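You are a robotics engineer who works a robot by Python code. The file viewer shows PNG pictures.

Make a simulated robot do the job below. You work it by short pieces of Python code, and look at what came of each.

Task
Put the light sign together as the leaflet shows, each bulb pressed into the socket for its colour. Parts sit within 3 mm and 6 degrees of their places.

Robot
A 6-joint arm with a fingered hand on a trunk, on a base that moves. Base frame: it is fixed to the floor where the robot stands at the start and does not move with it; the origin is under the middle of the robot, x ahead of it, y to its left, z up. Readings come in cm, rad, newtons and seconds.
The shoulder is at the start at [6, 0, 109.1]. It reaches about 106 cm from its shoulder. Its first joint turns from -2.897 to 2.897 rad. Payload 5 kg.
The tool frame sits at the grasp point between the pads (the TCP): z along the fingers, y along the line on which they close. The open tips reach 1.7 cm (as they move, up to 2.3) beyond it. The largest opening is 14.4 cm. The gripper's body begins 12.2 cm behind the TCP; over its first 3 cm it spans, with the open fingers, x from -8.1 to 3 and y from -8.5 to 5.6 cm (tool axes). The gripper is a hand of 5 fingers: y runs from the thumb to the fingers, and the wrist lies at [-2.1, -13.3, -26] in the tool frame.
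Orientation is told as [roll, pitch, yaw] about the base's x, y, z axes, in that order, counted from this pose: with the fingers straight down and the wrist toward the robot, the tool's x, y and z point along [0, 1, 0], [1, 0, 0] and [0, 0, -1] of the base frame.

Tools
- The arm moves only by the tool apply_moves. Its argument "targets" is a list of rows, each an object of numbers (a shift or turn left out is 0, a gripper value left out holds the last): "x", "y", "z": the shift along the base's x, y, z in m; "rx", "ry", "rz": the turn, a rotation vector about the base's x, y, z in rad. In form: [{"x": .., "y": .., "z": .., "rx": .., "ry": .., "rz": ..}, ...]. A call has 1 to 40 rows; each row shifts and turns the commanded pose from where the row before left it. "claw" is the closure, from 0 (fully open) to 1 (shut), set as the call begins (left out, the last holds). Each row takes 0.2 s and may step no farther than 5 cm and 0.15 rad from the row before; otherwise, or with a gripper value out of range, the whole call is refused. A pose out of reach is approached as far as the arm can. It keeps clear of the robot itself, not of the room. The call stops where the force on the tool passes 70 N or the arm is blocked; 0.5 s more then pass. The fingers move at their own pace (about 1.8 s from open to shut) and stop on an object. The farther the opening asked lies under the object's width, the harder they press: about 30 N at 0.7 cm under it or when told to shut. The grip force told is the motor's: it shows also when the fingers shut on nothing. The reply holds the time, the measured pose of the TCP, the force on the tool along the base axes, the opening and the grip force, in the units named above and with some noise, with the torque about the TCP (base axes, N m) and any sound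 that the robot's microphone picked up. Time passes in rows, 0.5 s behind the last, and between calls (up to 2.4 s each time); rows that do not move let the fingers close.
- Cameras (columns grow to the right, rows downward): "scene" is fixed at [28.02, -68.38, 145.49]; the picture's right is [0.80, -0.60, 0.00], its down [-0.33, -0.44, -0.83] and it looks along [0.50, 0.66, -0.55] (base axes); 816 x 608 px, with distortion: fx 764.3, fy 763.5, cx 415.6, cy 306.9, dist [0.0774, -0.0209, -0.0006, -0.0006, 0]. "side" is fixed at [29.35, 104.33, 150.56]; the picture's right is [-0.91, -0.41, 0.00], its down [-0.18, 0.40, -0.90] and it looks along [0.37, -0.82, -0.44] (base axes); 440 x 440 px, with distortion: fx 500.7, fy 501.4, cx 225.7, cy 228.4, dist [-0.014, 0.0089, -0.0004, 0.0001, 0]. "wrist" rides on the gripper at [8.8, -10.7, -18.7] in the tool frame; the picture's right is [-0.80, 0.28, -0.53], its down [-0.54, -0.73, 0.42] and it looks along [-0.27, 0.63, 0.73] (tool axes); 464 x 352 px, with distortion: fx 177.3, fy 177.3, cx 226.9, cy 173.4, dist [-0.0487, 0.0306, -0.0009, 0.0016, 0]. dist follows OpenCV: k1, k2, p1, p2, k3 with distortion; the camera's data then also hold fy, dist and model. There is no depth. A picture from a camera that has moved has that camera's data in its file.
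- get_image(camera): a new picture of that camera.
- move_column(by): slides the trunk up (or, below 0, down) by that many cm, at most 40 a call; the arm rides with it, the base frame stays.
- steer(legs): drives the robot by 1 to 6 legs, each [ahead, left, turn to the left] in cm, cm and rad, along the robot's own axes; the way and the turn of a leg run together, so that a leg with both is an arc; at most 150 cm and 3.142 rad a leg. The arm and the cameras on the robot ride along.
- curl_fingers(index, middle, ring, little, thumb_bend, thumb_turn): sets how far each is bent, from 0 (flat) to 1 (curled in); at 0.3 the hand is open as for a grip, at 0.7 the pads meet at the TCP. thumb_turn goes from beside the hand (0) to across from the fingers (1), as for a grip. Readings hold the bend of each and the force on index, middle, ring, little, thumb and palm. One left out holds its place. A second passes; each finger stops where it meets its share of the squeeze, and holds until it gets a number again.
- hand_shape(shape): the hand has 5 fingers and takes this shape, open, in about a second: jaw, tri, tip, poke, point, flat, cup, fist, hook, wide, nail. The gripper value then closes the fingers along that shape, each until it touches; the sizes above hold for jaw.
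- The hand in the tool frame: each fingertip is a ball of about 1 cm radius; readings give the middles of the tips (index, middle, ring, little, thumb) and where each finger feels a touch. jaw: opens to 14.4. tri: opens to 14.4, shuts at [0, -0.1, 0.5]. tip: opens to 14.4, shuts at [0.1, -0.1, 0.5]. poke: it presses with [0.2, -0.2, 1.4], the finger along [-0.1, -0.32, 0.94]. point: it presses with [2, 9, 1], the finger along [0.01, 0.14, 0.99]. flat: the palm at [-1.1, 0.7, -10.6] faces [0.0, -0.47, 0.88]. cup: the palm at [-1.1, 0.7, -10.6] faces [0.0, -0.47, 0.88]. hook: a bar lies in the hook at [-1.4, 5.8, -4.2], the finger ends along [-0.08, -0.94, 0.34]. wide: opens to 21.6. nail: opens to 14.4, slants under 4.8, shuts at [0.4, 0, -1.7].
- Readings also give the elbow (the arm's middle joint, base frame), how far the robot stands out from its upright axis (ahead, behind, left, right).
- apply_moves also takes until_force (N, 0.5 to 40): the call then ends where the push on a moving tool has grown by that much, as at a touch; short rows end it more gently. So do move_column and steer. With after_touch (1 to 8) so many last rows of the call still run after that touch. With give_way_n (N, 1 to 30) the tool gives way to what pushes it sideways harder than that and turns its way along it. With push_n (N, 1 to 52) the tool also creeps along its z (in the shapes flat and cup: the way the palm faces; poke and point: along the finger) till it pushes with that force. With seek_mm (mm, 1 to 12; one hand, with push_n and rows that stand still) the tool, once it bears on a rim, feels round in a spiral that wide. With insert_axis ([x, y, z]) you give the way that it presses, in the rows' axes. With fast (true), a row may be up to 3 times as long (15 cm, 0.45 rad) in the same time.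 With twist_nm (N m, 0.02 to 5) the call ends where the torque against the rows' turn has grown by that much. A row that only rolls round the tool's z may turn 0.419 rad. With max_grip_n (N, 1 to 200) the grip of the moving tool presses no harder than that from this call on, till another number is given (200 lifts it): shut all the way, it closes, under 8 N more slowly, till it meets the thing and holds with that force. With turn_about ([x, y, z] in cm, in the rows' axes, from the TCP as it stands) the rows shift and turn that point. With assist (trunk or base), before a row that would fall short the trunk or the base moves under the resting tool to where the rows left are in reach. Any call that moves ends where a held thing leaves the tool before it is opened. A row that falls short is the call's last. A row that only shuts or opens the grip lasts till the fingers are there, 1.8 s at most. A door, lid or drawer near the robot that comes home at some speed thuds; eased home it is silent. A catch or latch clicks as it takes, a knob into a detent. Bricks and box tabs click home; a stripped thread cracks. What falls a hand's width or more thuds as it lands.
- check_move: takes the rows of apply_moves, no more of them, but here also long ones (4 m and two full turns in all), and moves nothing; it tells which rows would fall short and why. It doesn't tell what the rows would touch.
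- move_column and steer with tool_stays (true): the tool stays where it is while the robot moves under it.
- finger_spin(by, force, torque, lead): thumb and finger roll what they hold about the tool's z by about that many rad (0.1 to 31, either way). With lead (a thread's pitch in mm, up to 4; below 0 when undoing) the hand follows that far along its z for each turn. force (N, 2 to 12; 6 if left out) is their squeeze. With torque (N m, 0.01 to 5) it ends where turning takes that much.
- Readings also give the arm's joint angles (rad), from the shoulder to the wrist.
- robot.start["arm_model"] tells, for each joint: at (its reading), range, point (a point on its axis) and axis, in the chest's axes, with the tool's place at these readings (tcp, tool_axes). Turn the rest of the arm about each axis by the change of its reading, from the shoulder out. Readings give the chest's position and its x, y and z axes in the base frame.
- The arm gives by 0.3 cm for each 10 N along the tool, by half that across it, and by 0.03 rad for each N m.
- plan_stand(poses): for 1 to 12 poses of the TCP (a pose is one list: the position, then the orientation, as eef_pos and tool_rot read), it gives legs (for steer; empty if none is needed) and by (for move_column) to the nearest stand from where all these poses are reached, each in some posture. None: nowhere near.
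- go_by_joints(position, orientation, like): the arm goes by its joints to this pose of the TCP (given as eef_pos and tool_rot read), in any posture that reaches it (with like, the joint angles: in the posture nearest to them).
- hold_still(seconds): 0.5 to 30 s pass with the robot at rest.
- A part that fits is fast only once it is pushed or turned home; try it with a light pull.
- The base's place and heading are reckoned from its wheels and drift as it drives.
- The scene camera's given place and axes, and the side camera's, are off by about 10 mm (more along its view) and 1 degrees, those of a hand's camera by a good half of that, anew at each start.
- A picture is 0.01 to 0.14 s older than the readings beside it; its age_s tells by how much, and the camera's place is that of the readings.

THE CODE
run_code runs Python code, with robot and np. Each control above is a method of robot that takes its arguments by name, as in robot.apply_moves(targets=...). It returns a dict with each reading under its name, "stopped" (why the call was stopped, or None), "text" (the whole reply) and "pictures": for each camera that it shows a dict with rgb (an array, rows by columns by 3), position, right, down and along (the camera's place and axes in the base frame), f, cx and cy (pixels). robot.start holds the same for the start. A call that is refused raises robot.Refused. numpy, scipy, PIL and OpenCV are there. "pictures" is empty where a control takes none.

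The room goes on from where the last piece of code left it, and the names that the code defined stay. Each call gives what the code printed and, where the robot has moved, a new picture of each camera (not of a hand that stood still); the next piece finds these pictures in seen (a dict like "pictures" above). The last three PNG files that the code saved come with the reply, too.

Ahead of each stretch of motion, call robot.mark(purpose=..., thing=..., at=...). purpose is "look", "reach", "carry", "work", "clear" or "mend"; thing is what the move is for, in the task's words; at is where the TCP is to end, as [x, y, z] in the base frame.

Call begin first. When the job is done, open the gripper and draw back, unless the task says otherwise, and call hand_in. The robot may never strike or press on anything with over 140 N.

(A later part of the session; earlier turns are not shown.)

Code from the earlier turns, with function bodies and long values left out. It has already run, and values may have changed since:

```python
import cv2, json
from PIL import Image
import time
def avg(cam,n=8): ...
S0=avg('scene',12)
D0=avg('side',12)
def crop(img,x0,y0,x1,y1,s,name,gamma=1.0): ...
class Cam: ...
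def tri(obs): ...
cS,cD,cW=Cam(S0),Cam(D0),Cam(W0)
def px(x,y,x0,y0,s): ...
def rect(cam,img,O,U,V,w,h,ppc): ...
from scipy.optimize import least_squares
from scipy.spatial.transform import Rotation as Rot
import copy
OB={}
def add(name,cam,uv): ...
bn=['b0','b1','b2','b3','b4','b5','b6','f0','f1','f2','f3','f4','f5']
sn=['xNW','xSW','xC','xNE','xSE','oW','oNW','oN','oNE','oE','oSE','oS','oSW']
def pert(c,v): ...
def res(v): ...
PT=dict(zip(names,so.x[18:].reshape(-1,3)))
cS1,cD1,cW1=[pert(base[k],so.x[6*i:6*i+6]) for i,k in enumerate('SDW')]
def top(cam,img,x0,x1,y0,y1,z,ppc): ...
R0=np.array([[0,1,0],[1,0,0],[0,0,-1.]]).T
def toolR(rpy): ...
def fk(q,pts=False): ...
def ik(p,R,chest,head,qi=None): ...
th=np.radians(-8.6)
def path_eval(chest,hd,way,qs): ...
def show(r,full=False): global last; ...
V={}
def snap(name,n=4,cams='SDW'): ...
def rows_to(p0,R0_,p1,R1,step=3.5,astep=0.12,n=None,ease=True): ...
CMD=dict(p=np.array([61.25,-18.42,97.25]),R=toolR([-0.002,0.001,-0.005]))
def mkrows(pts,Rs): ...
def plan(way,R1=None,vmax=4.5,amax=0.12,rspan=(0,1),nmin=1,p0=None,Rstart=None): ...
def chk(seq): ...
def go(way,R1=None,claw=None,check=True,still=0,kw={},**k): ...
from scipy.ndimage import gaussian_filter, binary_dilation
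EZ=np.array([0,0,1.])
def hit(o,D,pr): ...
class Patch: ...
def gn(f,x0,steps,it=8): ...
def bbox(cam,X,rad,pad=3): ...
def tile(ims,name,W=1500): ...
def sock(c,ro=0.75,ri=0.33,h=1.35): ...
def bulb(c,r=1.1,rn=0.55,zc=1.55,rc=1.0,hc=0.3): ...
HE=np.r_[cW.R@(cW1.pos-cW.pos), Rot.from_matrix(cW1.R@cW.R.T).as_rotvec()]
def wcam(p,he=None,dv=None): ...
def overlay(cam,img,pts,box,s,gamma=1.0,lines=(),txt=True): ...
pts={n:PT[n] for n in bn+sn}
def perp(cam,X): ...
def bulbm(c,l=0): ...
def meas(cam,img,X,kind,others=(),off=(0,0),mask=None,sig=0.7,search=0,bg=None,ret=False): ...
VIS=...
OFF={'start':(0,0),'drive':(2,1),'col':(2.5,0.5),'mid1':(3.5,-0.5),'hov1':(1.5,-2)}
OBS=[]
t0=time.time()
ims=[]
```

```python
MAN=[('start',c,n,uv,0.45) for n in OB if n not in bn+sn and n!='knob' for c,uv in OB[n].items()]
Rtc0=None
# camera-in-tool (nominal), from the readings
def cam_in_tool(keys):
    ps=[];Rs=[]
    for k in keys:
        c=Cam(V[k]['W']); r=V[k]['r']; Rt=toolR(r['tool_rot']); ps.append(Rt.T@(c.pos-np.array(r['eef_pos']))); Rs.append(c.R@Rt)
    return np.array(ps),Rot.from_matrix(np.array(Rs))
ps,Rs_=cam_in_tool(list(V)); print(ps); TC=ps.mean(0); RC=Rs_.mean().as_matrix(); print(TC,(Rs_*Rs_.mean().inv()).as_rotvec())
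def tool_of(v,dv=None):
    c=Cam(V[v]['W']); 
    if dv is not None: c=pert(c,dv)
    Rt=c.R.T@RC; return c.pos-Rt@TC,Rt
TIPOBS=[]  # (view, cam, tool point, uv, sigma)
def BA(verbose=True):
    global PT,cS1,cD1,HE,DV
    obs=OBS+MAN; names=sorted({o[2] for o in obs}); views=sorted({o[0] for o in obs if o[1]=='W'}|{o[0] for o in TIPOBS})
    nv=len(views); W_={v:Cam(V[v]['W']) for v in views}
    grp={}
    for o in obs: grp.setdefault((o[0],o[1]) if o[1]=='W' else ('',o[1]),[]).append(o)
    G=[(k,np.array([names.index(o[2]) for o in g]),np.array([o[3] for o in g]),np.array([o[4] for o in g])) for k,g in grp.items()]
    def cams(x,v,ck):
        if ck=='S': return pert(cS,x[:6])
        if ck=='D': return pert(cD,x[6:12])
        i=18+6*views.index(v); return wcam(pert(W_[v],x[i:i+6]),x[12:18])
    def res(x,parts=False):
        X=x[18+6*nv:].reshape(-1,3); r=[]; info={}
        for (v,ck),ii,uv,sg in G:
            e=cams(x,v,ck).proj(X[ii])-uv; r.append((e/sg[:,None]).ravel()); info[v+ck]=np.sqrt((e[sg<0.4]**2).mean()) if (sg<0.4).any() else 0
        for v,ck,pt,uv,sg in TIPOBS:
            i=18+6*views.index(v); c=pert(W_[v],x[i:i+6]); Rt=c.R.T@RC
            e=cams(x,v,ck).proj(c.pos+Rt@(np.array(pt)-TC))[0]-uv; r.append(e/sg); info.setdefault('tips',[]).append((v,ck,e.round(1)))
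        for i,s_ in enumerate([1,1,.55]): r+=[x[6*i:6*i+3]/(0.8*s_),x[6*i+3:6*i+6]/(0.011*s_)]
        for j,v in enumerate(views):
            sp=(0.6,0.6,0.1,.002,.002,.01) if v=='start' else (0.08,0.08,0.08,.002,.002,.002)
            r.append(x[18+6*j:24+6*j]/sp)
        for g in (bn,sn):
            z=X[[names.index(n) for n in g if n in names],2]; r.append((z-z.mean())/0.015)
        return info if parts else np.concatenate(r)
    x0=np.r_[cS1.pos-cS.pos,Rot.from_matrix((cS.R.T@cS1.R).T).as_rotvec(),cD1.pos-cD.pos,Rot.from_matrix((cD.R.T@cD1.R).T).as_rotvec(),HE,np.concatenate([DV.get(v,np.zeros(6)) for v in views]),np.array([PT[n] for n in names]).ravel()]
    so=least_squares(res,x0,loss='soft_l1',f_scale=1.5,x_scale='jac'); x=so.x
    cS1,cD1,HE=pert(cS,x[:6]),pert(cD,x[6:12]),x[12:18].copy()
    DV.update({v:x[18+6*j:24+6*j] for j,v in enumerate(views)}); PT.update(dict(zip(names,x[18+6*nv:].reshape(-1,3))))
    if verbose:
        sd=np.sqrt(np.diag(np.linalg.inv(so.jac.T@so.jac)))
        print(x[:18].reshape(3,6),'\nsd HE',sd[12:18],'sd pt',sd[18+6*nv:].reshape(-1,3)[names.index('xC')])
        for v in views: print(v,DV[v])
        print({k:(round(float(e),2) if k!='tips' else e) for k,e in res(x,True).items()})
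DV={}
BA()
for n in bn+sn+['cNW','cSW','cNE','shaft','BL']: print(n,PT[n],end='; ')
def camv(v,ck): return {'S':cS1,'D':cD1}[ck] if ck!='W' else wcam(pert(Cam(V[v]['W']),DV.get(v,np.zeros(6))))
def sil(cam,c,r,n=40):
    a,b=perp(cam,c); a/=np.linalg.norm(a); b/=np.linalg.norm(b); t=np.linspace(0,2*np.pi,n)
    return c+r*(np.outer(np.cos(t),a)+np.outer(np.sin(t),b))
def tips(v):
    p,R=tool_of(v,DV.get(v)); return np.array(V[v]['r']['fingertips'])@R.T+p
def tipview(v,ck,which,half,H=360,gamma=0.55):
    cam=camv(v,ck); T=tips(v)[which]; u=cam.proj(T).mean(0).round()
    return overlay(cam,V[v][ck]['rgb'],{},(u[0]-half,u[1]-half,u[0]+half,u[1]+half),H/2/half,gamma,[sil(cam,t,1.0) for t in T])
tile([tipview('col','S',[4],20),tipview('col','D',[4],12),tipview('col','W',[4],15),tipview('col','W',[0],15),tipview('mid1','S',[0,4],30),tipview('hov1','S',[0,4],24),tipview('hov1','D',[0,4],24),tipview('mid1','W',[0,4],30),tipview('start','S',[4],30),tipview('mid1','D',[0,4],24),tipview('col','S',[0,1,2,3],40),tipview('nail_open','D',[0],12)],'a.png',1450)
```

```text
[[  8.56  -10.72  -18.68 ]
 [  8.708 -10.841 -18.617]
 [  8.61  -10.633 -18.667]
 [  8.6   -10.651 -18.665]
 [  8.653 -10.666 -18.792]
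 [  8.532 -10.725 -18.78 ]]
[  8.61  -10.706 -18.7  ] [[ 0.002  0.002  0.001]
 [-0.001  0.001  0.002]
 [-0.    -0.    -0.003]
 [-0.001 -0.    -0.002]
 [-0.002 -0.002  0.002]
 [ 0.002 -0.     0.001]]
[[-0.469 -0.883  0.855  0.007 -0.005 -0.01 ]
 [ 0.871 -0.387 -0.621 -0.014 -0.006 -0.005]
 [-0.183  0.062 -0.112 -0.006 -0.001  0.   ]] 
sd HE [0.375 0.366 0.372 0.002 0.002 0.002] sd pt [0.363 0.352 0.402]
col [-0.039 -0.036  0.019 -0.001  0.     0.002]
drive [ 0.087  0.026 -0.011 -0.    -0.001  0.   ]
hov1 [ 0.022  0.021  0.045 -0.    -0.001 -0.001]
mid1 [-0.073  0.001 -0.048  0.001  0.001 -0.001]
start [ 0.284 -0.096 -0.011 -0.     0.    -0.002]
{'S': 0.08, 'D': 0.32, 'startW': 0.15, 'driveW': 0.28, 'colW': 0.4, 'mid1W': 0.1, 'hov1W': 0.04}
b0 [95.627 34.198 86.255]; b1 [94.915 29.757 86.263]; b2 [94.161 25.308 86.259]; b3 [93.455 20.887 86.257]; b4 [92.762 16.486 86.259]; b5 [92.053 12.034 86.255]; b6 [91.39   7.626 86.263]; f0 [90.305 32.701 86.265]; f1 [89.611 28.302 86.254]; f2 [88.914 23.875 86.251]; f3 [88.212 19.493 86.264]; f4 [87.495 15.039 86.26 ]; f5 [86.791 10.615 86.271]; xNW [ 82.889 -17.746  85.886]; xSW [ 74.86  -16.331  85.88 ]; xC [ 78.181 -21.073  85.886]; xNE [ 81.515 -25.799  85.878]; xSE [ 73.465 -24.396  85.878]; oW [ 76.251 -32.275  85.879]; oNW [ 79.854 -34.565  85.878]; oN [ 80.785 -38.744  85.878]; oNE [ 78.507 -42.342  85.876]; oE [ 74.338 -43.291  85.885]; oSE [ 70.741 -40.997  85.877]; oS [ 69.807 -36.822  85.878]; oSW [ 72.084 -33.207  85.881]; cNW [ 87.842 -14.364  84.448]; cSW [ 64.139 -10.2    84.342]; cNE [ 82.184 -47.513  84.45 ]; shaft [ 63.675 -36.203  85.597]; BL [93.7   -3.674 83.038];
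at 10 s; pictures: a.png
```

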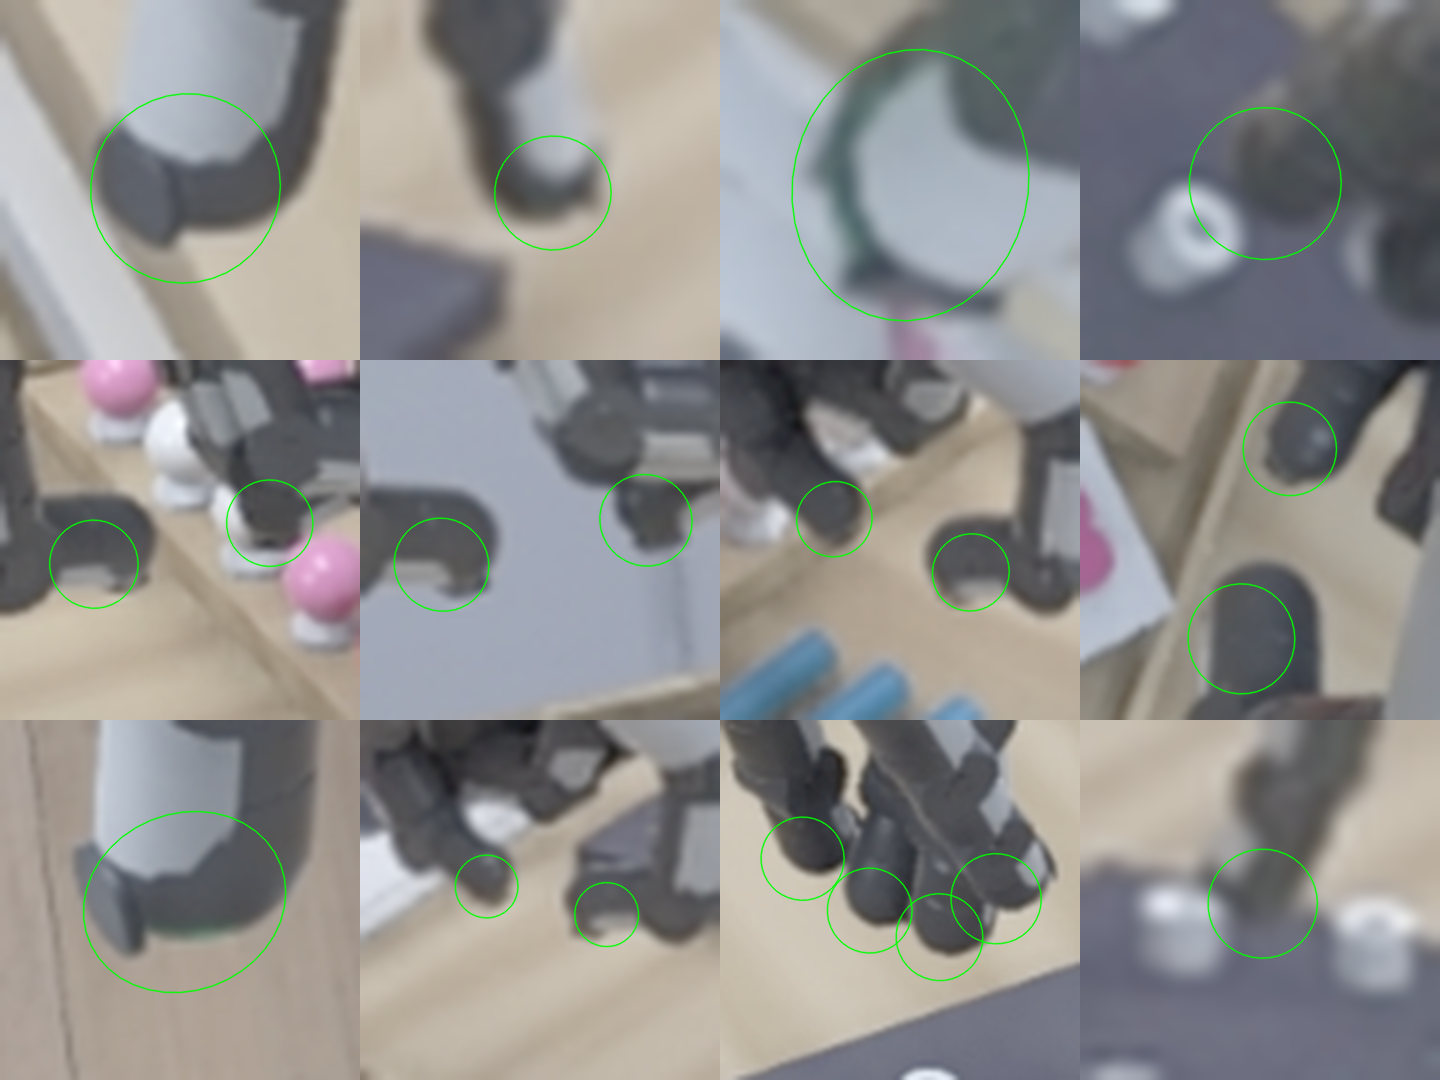

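```python
def tipobs(v,ck,i,dpx,scale,sg):
    uv=camv(v,ck).proj(tips(v)[i])[0]+np.array(dpx)/scale
    return (v,ck,V[v]['r']['fingertips'][i],uv,sg)
TIPOBS=[tipobs('mid1','S',4,(17,-27),6,1.2),tipobs('hov1','S',4,(10,-28),7.5,1.0),tipobs('hov1','D',4,(-9,-18),7.5,.9),tipobs('hov1','D',0,(-2,-8),7.5,.7),
 tipobs('mid1','W',4,(25,-22),6,1.5),tipobs('mid1','W',0,(11,-3),6,1.0),tipobs('col','S',0,(6,-20),4.5,1.2),tipobs('col','S',1,(8,-20),4.5,1.2),tipobs('col','S',2,(8,-19),4.5,1.2),
 tipobs('col','S',4,(12,-45),9,1.5),tipobs('col','D',4,(-8,-28),15,.7),tipobs('mid1','D',0,(0,-8),7.5,.7),tipobs('col','W',0,(24,-16),12,1.0)]
bad=[]
for o in OBS:
    e=camv(o[0],o[1]).proj(PT[o[2]])[0]-o[3]
    if np.linalg.norm(e)>0.55: print(o[:3],e); bad.append(o[:3])
OBS=[o for o in OBS if o[:3] not in bad]
BA()
print(PT['xC'],PT['f0'],PT['cNW'])
# batteries
def batm(x,y,z,yaw,r,L,l=0):
    ax=np.array([-np.sin(yaw),np.cos(yaw),0]); c=np.array([x,y,z])
    return [(l,('cyl',c+ax*L/2,c-ax*L/2,r,0.27))]
d=PT['f0']-np.array([89.829,33.304,86.252])
B0=[np.array([79.17,35.54,83.95])+d,np.array([81.93,35.05,83.95])+d,np.array([84.72,34.66,83.95])+d]
ps_=[]
for v,ck in (('start','S'),('start','D'),('hov1','W')):
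    cam=camv(v,ck); p=Patch(cam,V[v][ck]['rgb'],bbox(cam,[B0[0]+[0,2,0],B0[0]-[0,2,0],B0[2]+[0,2,0],B0[2]-[0,2,0]],1.2),ss=3)
    p.m&=p.near(sum([batm(*b,th,.7,5,i) for i,b in enumerate(B0)],[]),3)
    if ck=='W': p.m&=~binary_dilation(p.I.sum(2)<95,iterations=2)
    ps_.append(p)
fb=lambda x:sum([batm(x[3*i],x[3*i+1],x[9],x[3*i+2],x[10],x[11],i) for i in range(3)],[])
xb,e,sd=gn(lambda x:np.concatenate([p.res(fb(x)) for p in ps_]),np.r_[np.array([[b[0],b[1],th] for b in B0]).ravel(),B0[0][2],.7,5],[.04,.04,.02]*3+[.04,.02,.04])
print(xb,e,sd)
tile([p.viz(fb(xb),330) for p in ps_],'a.png',1700)
```

```text
('start', 'D', 'b0') [0.495 1.233]
('start', 'D', 'f5') [-0.313  1.699]
('drive', 'W', 'b1') [0.023 0.571]
('drive', 'W', 'f5') [-0.934  0.246]
('col', 'W', 'f3') [-0.124  1.889]
[[-0.747 -0.838  0.361  0.007 -0.007 -0.01 ]
 [ 0.522 -0.262 -0.762 -0.012 -0.006 -0.003]
 [-0.483  0.318  0.07  -0.005 -0.     0.   ]] 
sd HE [0.086 0.095 0.109 0.002 0.002 0.002] sd pt [0.103 0.093 0.091]
col [-0.043 -0.024  0.048 -0.001  0.     0.002]
drive [ 0.081  0.01  -0.004  0.    -0.001  0.   ]
hov1 [ 0.024  0.024  0.026 -0.    -0.    -0.   ]
mid1 [-0.06   0.002 -0.072  0.001  0.001 -0.001]
start [ 0.261 -0.094 -0.001 -0.    -0.    -0.002]
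{'S': 0.09, 'D': 0.1, 'startW': 0.15, 'driveW': 0.23, 'colW': 0.08, 'mid1W': 0.08, 'hov1W': 0.05, 'tips': [('mid1', 'S', array([-1.6,  1.3])), ('hov1', 'S', array([-0.5,  1. ])), ('hov1', 'D', array([0.4, 0.3])), ('hov1', 'D', array([-0.4, -1. ])), ('mid1', 'W', array([-1.4,  1.7])), ('mid1', 'W', array([ 0.7, -1.5])), ('col', 'S', array([0.2, 0.4])), ('col', 'S', array([-0.2,  0.3])), ('col', 'S', array([-0.1,  0. ])), ('col', 'S', array([0.1, 0.2])), ('col', 'D', array([-0.1,  0.2])), ('mid1', 'D', array([-0.6, -0.6])), ('col', 'W', array([ 0.1, -0.5]))]}
[ 78.012 -21.034  85.428] [90.145 32.778 85.796] [ 87.687 -14.314  83.989]
[79.66  35.331 -0.163 82.422 34.875 -0.156 85.101 34.465 -0.165 83.363  0.783  4.683] 8.455135838823171 [0.012 0.016 0.005 0.013 0.018 0.006 0.014 0.018 0.007 0.01  0.006 0.02 ]
at 10 s; pictures: a.png
```

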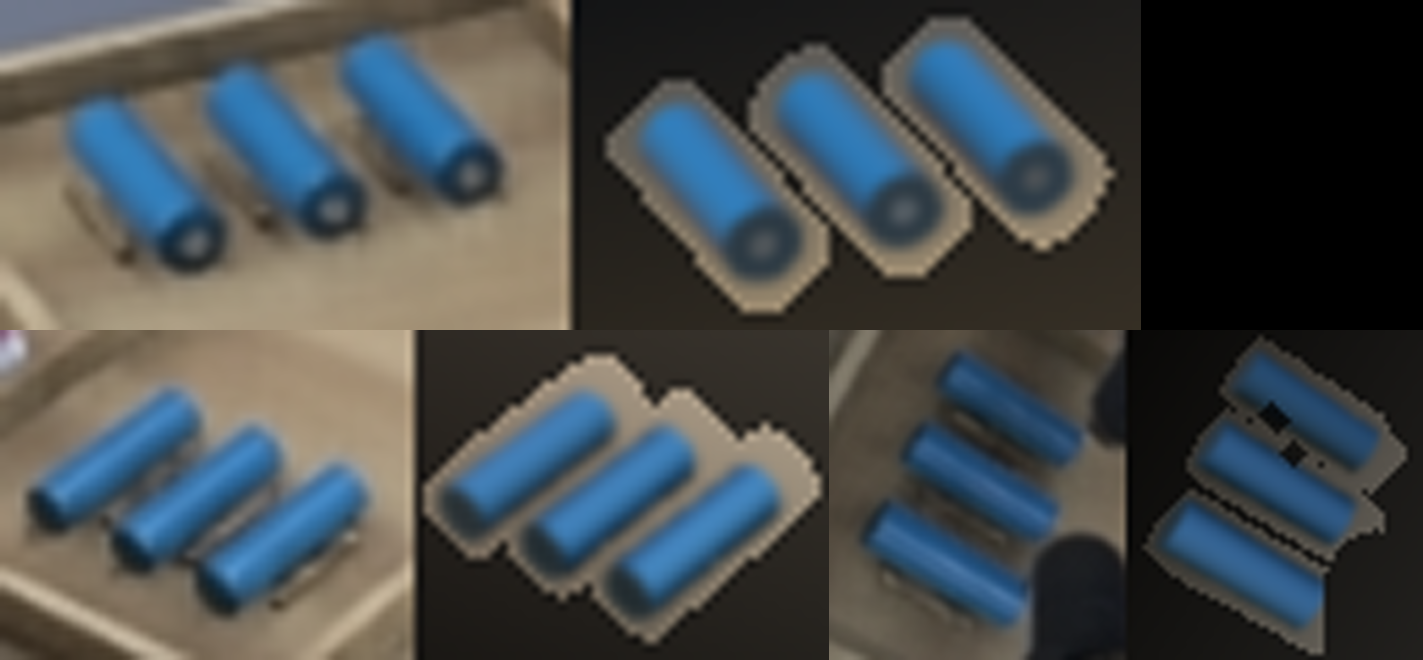

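```python
def board_frame():
    nom={'xC':(0,0)}
    P_=np.array([PT[n][:2] for n in sn]); 
    def mdl(x):
        a,r,sep=x[3:6]; L=[(a,a),(-a,a),(0,0),(a,-a),(-a,-a)]+[(r*np.cos(t),-sep+r*np.sin(t)) for t in np.radians([90,45,0,-45,-90,-135,180,135])]
        c,s=np.cos(x[2]),np.sin(x[2]); return np.array(L)@np.array([[c,s],[-s,c]])+x[:2]
    so=least_squares(lambda x:(mdl(x)-P_).ravel(),[78,-21,-.17,4.08,5.58,17]); return so.x,np.abs(so.fun).max()
bf,e=board_frame(); print(bf,e)
YB=bf[2]; RB=Rot.from_euler('z',YB).as_matrix(); ZB=PT['xC'][2]-1.4
BC=np.r_[bf[:2],ZB]+RB@np.array([0,-bf[5]/2,0])   # midway between X and O, on the board's top
def bw(u,v,z=0): return BC+RB@np.array([u,v,z])
def wb(X): return (np.array(X)-BC)@RB
print('corners',wb(PT['cNW']),wb(PT['cSW']),wb(PT['cNE']),'shaft',wb(PT['shaft']))
def holder(x):
    u0,v0,gap,wt,wh,wl,pit,dt,dh,di,do=x[:11]; pr=[]
    for s in (-1,1):
        pr.append((0 if s<0 else 1,('box',bw(u0,v0+s*(gap+wt/2),wh/2),RB,(wl,wt/2,wh/2))))
        for k in (-1.5,-.5,.5,1.5): pr.append((2,('box',bw(u0+k*pit,v0+s*(di+do)/2,dh/2),RB,(dt/2,(do-di)/2,dh/2))))
        for k in (-1,0,1): pr.append((3,('box',bw(u0+k*pit,v0+s*(gap-0.02),x[12]),RB,(x[11],.02,x[11]))))
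    return pr
for uv,z in [((350,645),0),((742,480),0),((350,578),1.0),((742,408),1.0),((160,403),0),((297,347),0),((430,292),0),((563,238),0),((322,636),0),((490,100),1.0),((115,250),1.0)]:
    print(uv,wb(cS1.onz(px(*uv,410,465,9),ZB+z)[0]))
x0=[-12.2,0,2.6,.2,1.05,2.6,1.7,.2,.45,1.0,2.4,.4,.65]
g=lambda im:(255*(im/255.)**0.55)
p=Patch(cS1,g(S0['rgb']),(415,470,500,542),ss=3); p.m&=p.near(holder(x0),4); p.m[:10,:22]=False
xh,e,sd=gn(lambda x:p.res(holder(x)),x0,[.04]*13,12); print(xh,e,sd)
tile([p.viz(holder(xh),560)],'a.png')
```

```text
[ 78.015 -21.031  -0.171   4.088   5.586  16.964] 0.013725262919265901
corners [ 8.388 16.746 -0.039] [-15.709  16.771  -0.141] [  8.469 -16.891  -0.044] shaft [-11.734  -8.92    1.115]
(350, 645) [-14.25   -2.777   0.   ]
(742, 480) [-9.065 -2.822  0.   ]
(350, 578) [-14.231  -2.696   1.   ]
(742, 408) [-9.021 -2.656  1.   ]
(160, 403) [-14.455   1.302   0.   ]
(297, 347) [-12.618   1.3     0.   ]
(430, 292) [-10.797   1.307   0.   ]
(563, 238) [-8.95   1.303  0.   ]
(322, 636) [-14.466  -2.521   0.   ]
(490, 100) [-9.101  2.815  1.   ]
(115, 250) [-14.249   2.805   1.   ]
[-11.784  -0.057   2.591   0.3     1.341   2.608   1.806   0.266   0.221   1.174   2.688   0.394   0.845] 7.8721199365055945 [0.012 0.014 0.013 0.024 0.012 0.02  0.007 0.033 0.029 0.024 0.048 0.016 0.022]
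at 10 s; pictures: a.png
```

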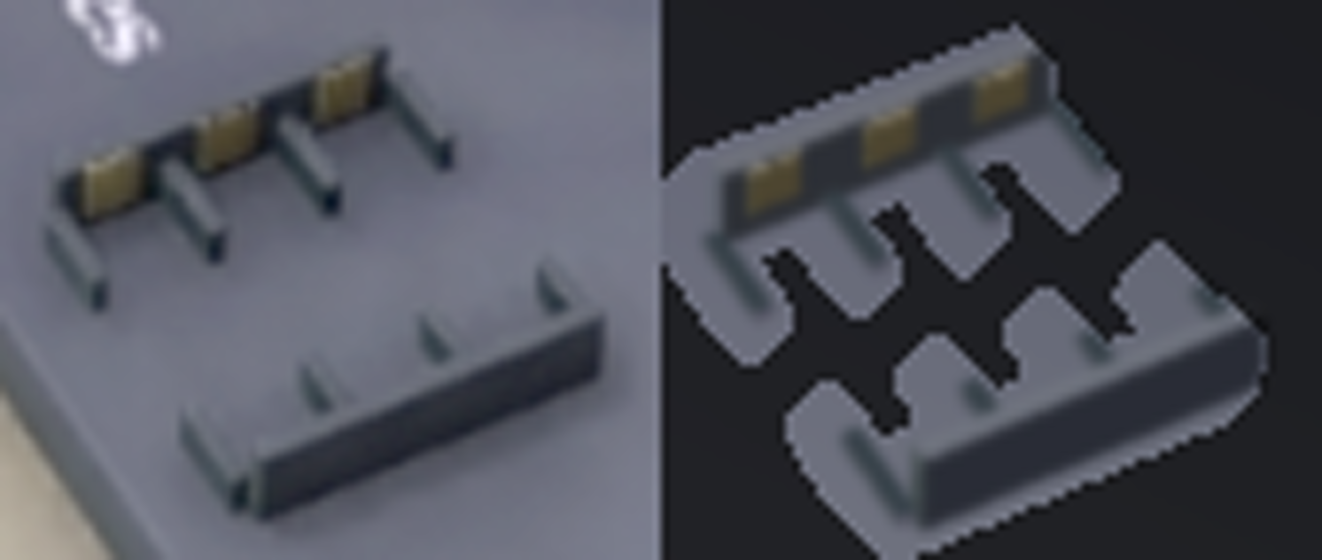

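```python
robot.mark(purpose='reach',thing='first battery',at=[79.6,35.3,86.8])
show(robot.hand_shape(shape='tip'))
go([[79.6,35.3,89.0]],toolR([0,0,-0.162]),claw=0.86,nmin=6)
go([[79.6,35.3,86.8]],nmin=3)
snap('hov2'); print(last['fingertips'],last['bend'])
tile([tipview('hov2','S',[0,4],40,600,.7),tipview('hov2','D',[0,4],30,600,.7),tipview('hov2','W',[0,4],40,600,.7)],'a.png',1800)
```

```text
t:10.6 | eef_pos:[79.42, 35.04, 89.45] | tool_rot:[0.0, 0.0, -0.148] | wrist_force:[0.1, 0.6, -0.5] | wrist_torque:[-0.02, -0.03, 0.01] | grip_width:13.79 | finger_force:0.1 | stop: None
   idx [0.03, 7.99, 0.49] th [0.05, -8.13, 0.22] ff [0.0, 0.1, 0.0, 0.0, 0.0, 0.1]
t:12.4 | eef_pos:[79.61, 35.33, 89.01] | tool_rot:[-0.001, 0.002, -0.157] | wrist_force:[-0.5, 1.0, -0.2] | wrist_torque:[-0.03, 0.01, 0.02] | grip_width:3.2 | finger_force:2.3 | stop: None
   idx [0.06, 2.25, 0.64] th [0.0, -3.04, 0.52] ff [0.1, 0.0, 0.0, 0.1, 0.0, 0.0] joints allow a turn about the tool's z of: [1.92, -0.524]
t:13.6 | eef_pos:[79.5, 35.13, 86.72] | tool_rot:[0.0, 0.002, -0.157] | wrist_force:[0.1, 0.1, -0.1] | wrist_torque:[-0.03, 0.01, -0.01] | grip_width:2.0 | finger_force:0.0 | stop: None
   idx [0.08, 1.97, 0.53] th [0.02, -2.15, 0.45] ff [0.0, 0.0, 0.0, 0.0, 0.1, 0.0] joints allow a turn about the tool's z of: [2.094, -0.349]
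[[0.08, 1.97, 0.53], [-1.16, -0.53, -6.67], [-3.49, -0.92, -7.94], [-5.06, -1.08, -8.84], [0.02, -2.15, 0.45]] [0.64, 0.93, 0.95, 0.96, 0.65, 1.0]
at 14 s; pictures: scene, wrist, side, a.png
```

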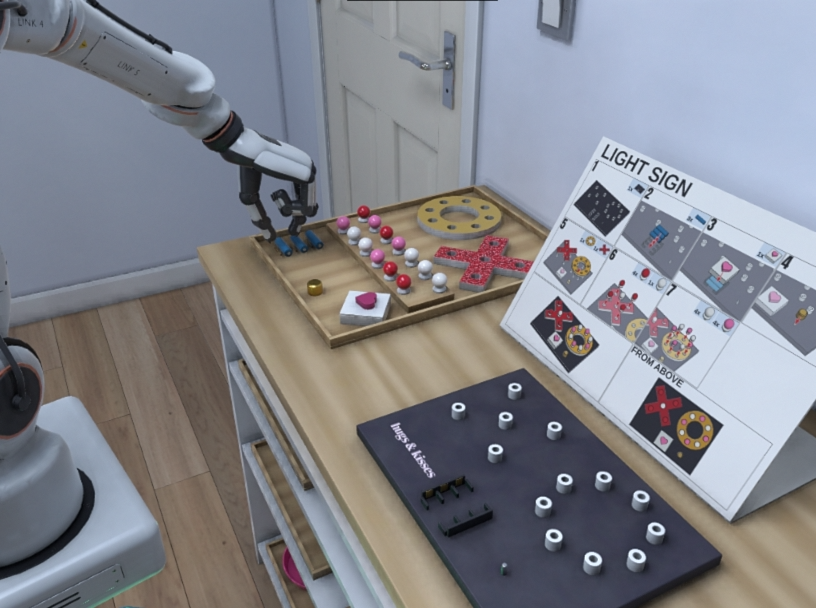

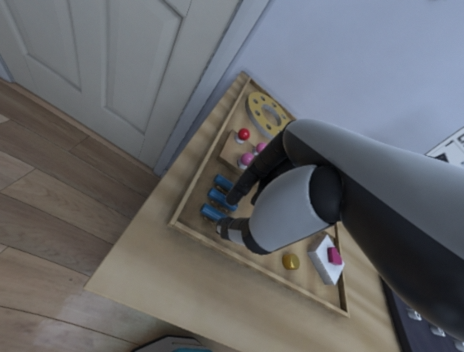

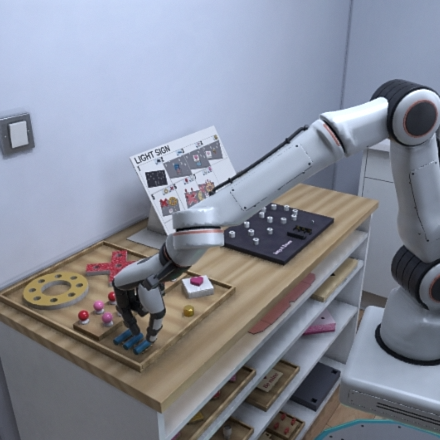

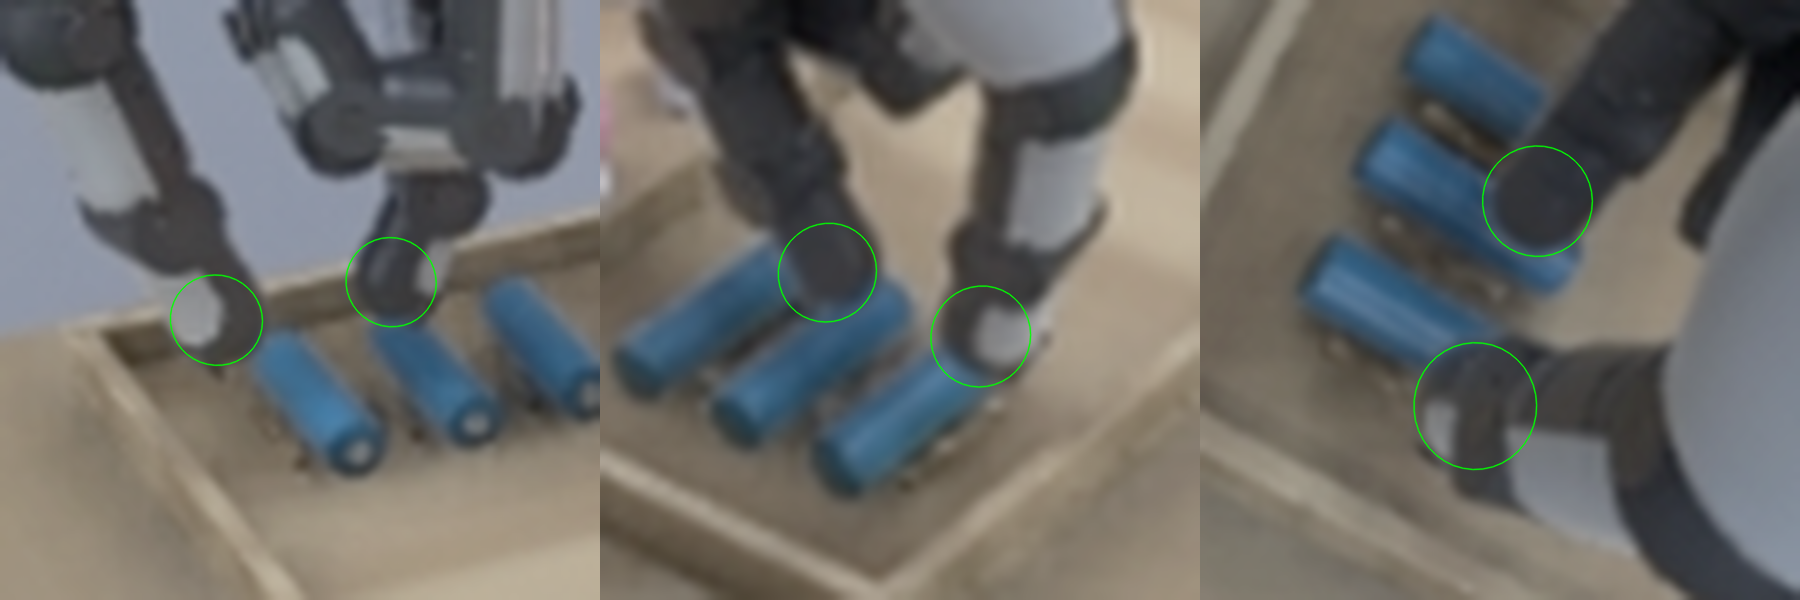

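```python
def handmask(img,thr=110):
    a=img.astype(int); return (a.max(2)<thr*0.55)&(a[...,2]-a[...,0]<14)&(a[...,0]-a[...,2]<6)
def tool_now(v): 
    p,R=tool_of(v,DV.get(v)); return p,R,Rot.from_matrix(R@R0.T).as_euler('xyz')
print(tool_now('hov2')[::2])
BAT=[np.array([xb[3*i],xb[3*i+1],83.35]) for i in range(3)]
cam=camv('hov2','W'); img=V['hov2']['W']['rgb']
p=Patch(cam,img,(195,168,240,228),ss=3)
f=lambda x:sum([batm(BAT[i][0]+x[0],BAT[i][1]+x[1],83.36,-.161,.76,4.7,i) for i in range(3)],[])
p.m&=p.near(f([0,0]),3)&~p.near([(0,('sph',t+d_,1.25)) for t,dd in zip(tips('hov2')[[0,4]],([1,0,2],[-1.5,0,2])) for d_ in np.outer([0,.3,.6,1],dd)],1)
x,e,sd=gn(lambda x:p.res(f(x)),[0,0],[.04,.04]); print('wrist offset',x,e)
Rb=Rot.from_euler('z',-0.161).as_matrix()
print('tips rel battery',(tips('hov2')[[0,4]]-BAT[0])@Rb)
tile([p.viz(f(x),300)],'a.png')
```

```text
(array([79.646, 35.3  , 86.616]), array([-0.001,  0.001, -0.157]))
wrist offset [-0.044 -0.032] 8.805960268386858
tips rel battery [[ 1.96   0.054  2.733]
 [-2.159 -0.021  2.819]]
at 14 s; pictures: a.png
```

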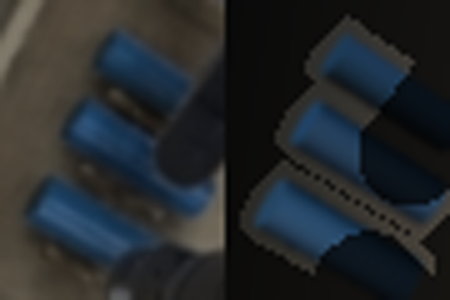

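```python
def rel(steps,claw=None,**kw):
    """steps: list of [dx,dy,dz] in cm (+ optional rotvec)"""
    rows=[]
    for s in steps:
        s=list(s)+[0]*(6-len(s)); rows.append(dict(x=s[0]/100,y=s[1]/100,z=s[2]/100,rx=s[3],ry=s[4],rz=s[5]))
    rows=[{k:float(v) for k,v in r.items()} for r in rows]
    if claw is not None: kw['claw']=float(claw)
    r=robot.apply_moves(targets=rows,**kw)
    if r['stopped'] is None and 'push_n' not in kw and 'give_way_n' not in kw:
        for s in steps:
            s=np.array(list(s)+[0]*(6-len(s)),float); CMD['p']=CMD['p']+s[:3]; CMD['R']=Rot.from_rotvec(s[3:]).as_matrix()@CMD['R']
    else:
        CMD['p']=np.array(r['eef_pos']); CMD['R']=toolR(r['tool_rot'])
    return show(r)
ub=Rb[:,0]
robot.mark(purpose='reach',thing='first battery',at=[79.1,35.4,84.6])
rel([-0.35*ub+[0,0,-0.5],-0.2*ub+[0,0,-0.5]]+[[0,0,-0.2]]*7,until_force=2.0)
print(last['text'].split('\n')[0], [l for l in last['text'].split('\n') if 'touch' in l])
snap('t1')
print('tips rel battery',(tips('t1')[[0,4]]-BAT[0])@Rb, tool_now('t1')[0])
def view3(v,which=[0,4],h=(34,26,34),H=500,name='a.png',gamma=.7):
    tile([tipview(v,c,which,hh,H,gamma) for c,hh in zip('SDW',h) if c in V[v]],name,1800)
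view3('t1')
```

```text
t:15.9 | eef_pos:[79.05, 35.36, 84.88] | tool_rot:[0.0, 0.0, -0.158] | wrist_force:[-0.1, -0.5, 0.9] | wrist_torque:[0.0, -0.02, -0.06] | grip_width:1.87 | finger_force:0.1 | stop: stopped in row 9: the force on the tool changed by as much as was asked; the commanded pose now lies on the row's line, as far along as the tool got
   idx [0.12, 1.92, 0.62] th [-0.08, -2.06, 0.32] ff [1.4, 0.0, 0.0, 0.0, 0.2, 0.0] touch: [[0.5, 2.74, 1.13], -, -, -, [0.42, -2.99, 1.12]] joints allow a turn about the tool's z of: [3.142, -0.349] stopped in row 9: the force on the tool changed by as much as was asked; the commanded pose now lies on the row's line, as far along as the tool got
t: 15.9 ['touch: [[0.5, 2.74, 1.13], -, -, -, [0.42, -2.99, 1.12]]']
tips rel battery [[ 1.175  0.189  0.996]
 [-2.804 -0.018  1.304]] [78.936 35.516 84.97 ]
at 16 s; pictures: scene, wrist, side, a.png
```

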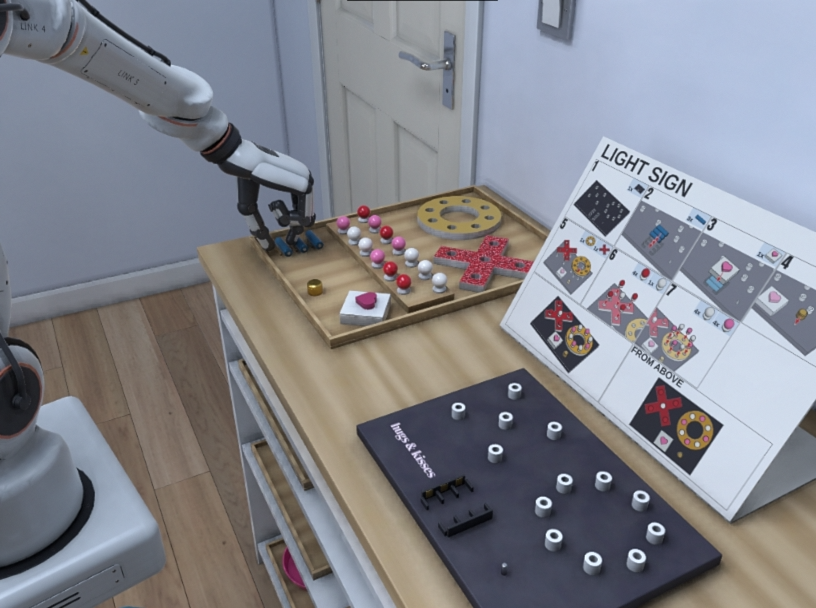

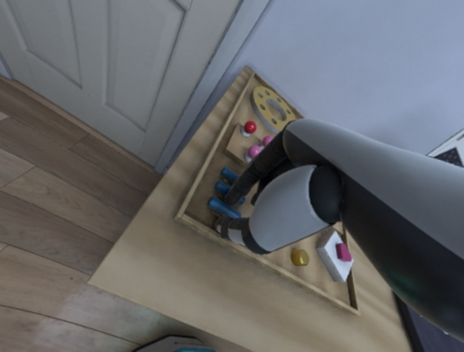

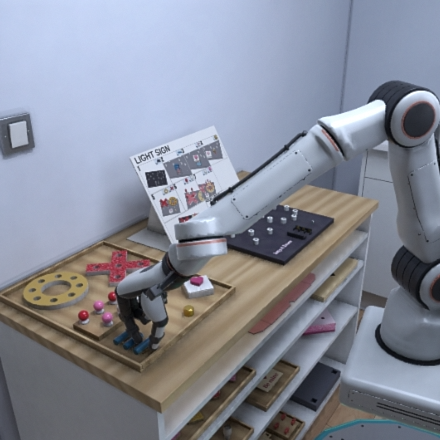

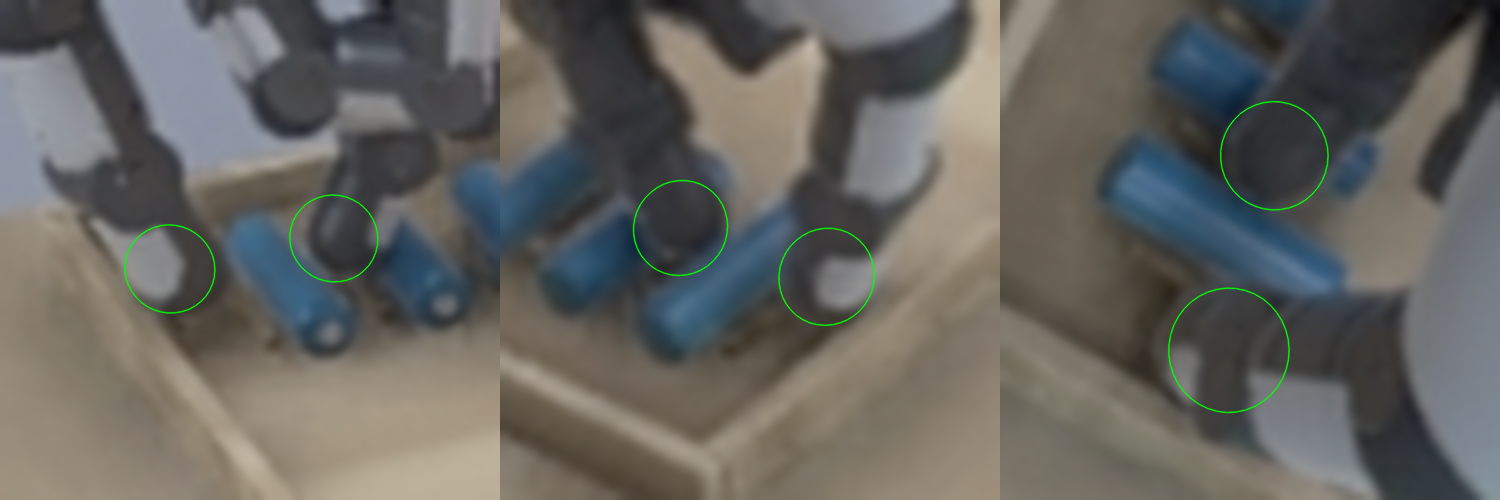

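```python
robot.mark(purpose='reach',thing='first battery',at=[79.3,35.35,84.3])
rel([[0,0,0],0.1*ub+[0,0,-0.1],0.1*ub+[0,0,-0.15],0.08*ub+[0,0,-0.15],[0,0,-0.12],[0,0,-0.1]],claw=1-1.4/14.4,until_force=3.5)
snap('t2')
print('tips rel battery',(tips('t2')[[0,4]]-BAT[0])@Rb, tool_now('t2')[0])
view3('t2')
```

```text
t:17.6 | eef_pos:[79.06, 35.27, 84.65] | tool_rot:[0.0, 0.0, -0.157] | wrist_force:[-1.6, 0.5, 2.6] | wrist_torque:[-0.02, -0.01, 0.02] | grip_width:1.5 | finger_force:0.1 | stop: stopped in row 5: the force on the tool changed by as much as was asked; the commanded pose now lies on the row's line, as far along as the tool got
   idx [0.06, 1.64, 0.56] th [0.01, -1.81, 0.42] ff [2.7, 0.0, 0.0, 0.0, 0.1, 0.0] touch: [[0.49, 2.61, 0.96], -, -, -, -] joints allow a turn about the tool's z of: [3.142, -0.349] stopped in row 5: the force on the tool changed by as much as was asked; the commanded pose now lies on the row's line, as far along as the tool got
tips rel battery [[ 1.095  0.032  0.775]
 [-2.354 -0.029  0.924]] [79.119 35.385 84.69 ]
at 18 s; pictures: scene, wrist, side, a.png
```

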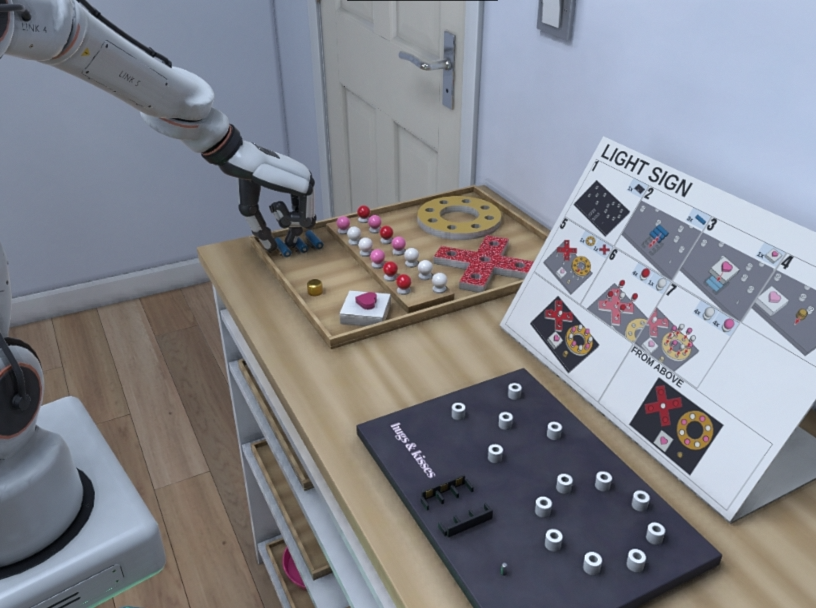

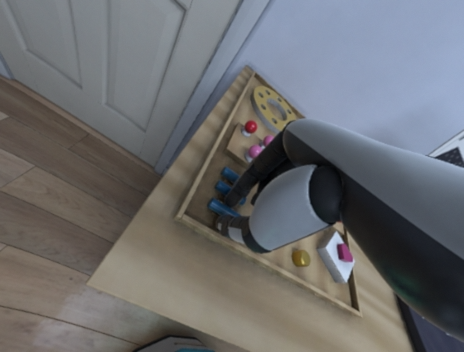

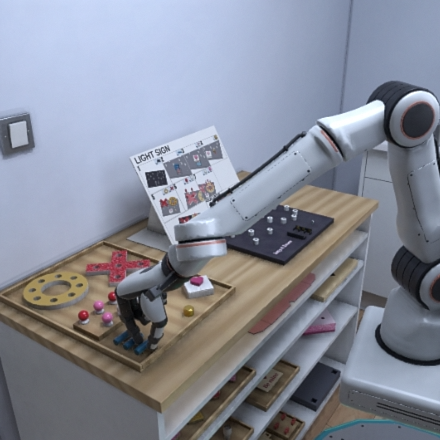

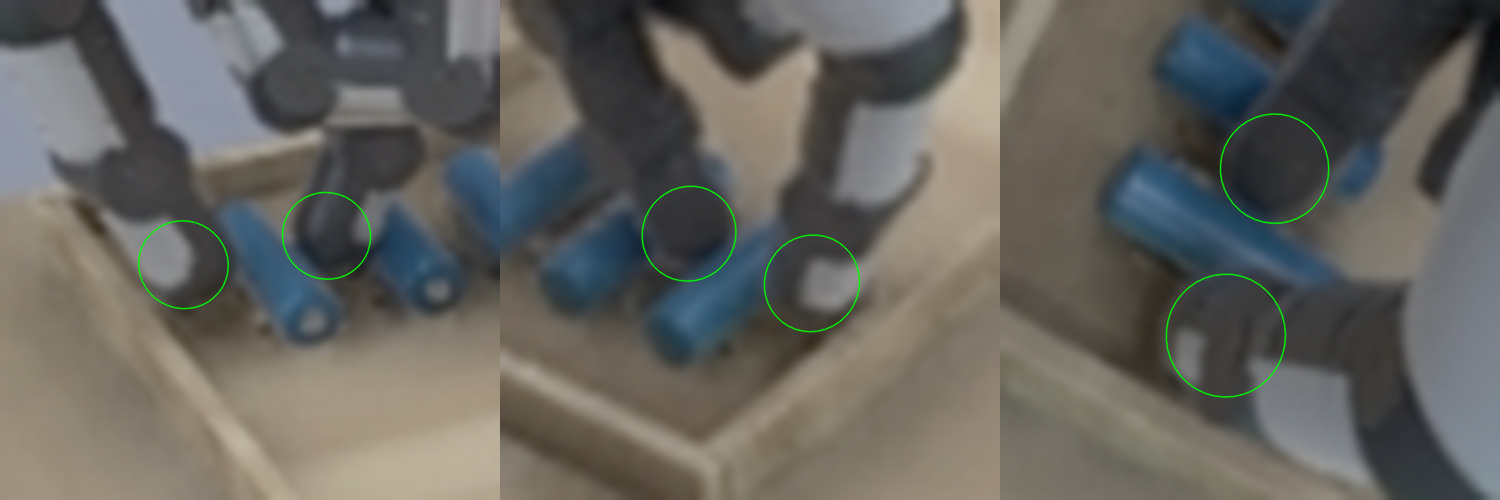

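```python
def fingermask_prims(v,grow=0.15):
    p,R=tool_of(v,DV.get(v)); ft=np.array(V[v]['r']['fingertips']); out=[]
    for i,d,r in ((0,[0.1,0.47,-0.88],0.95),(4,[0,-0.58,-0.81],1.05)):
        for s in (0,.6,1.2,1.8,2.5,3.2): out.append((0,('sph',R@(ft[i]+s*np.array(d))+p,r+grow+0.06*s)))
    return out
def fit_bats(v,B,cams='SDW',free=(0,1,2)):
    ps=[]
    for ck in cams:
        cam=camv(v,ck); p=Patch(cam,V[v][ck]['rgb'],bbox(cam,[B[0]+[0,2,0],B[0]-[0,2,0],B[-1]+[0,2,0],B[-1]-[0,2,0]],1.3),ss=3)
        p.m&=p.near(sum([batm(*b,-.16,.75,4.7,i) for i,b in enumerate(B)],[]),2)&~p.near(fingermask_prims(v),0); ps.append(p)
    n=len(B); f=lambda x:sum([batm(x[3*i],x[3*i+1],B[i][2],x[3*i+2],.76,4.7,i) for i in range(n)],[])
    x,e,sd=gn(lambda x:np.concatenate([p.res(f(x)) for p in ps]),np.array([[b[0],b[1],-.16] for b in B]).ravel(),[.04,.04,.02]*n)
    return x.reshape(n,3),[p.viz(f(x),250) for p in ps]
x,ims=fit_bats('t2',[BAT[0]-0.2*ub,BAT[1],BAT[2]],'SD')
for i in range(3): print((np.r_[x[i,:2],83.35]-BAT[i])@Rb,x[i,2])
tile(ims,'a.png')
```

```text
[-0.096  0.008  0.   ] -0.1833357010095671
[0.007 0.08  0.   ] -0.1110691862018298
[-0.073 -0.03   0.   ] -0.1560389227345996
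at 18 s; pictures: a.png
```

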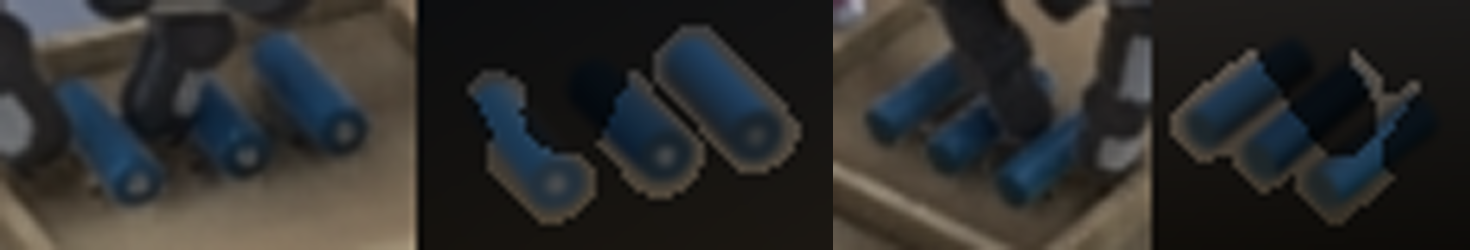

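```python
robot.mark(purpose='reach',thing='first battery',at=[79.1,35.35,84.5])
rel([[0,0,0]]*3,claw=1.0,max_grip_n=6,push_n=3)
snap('g1')
print('tips rel battery',(tips('g1')[[0,4]]-BAT[0])@Rb, tool_now('g1')[0])
view3('g1')
```

```text
t:19.2 | eef_pos:[79.36, 35.15, 84.6] | tool_rot:[-0.001, 0.0, -0.158] | wrist_force:[0.4, -1.7, 3.6] | wrist_torque:[0.02, 0.0, 0.02] | grip_width:0.65 | finger_force:4.5 | stop: None
   idx [0.14, 1.17, 0.62] th [0.0, -1.41, 0.41] ff [5.0, 0.1, 0.0, 0.0, 4.3, 0.1] mean force: [1.01, -0.78, 3.33] touch: [[0.15, 0.67, 0.97], -, -, -, [0.05, -0.59, 0.93]] joints allow a turn about the tool's z of: [3.142, -0.349]
tips rel battery [[ 0.791  0.035  0.705]
 [-1.788 -0.109  0.917]] [79.27  35.287 84.676]
at 19 s; pictures: scene, wrist, side, a.png
```

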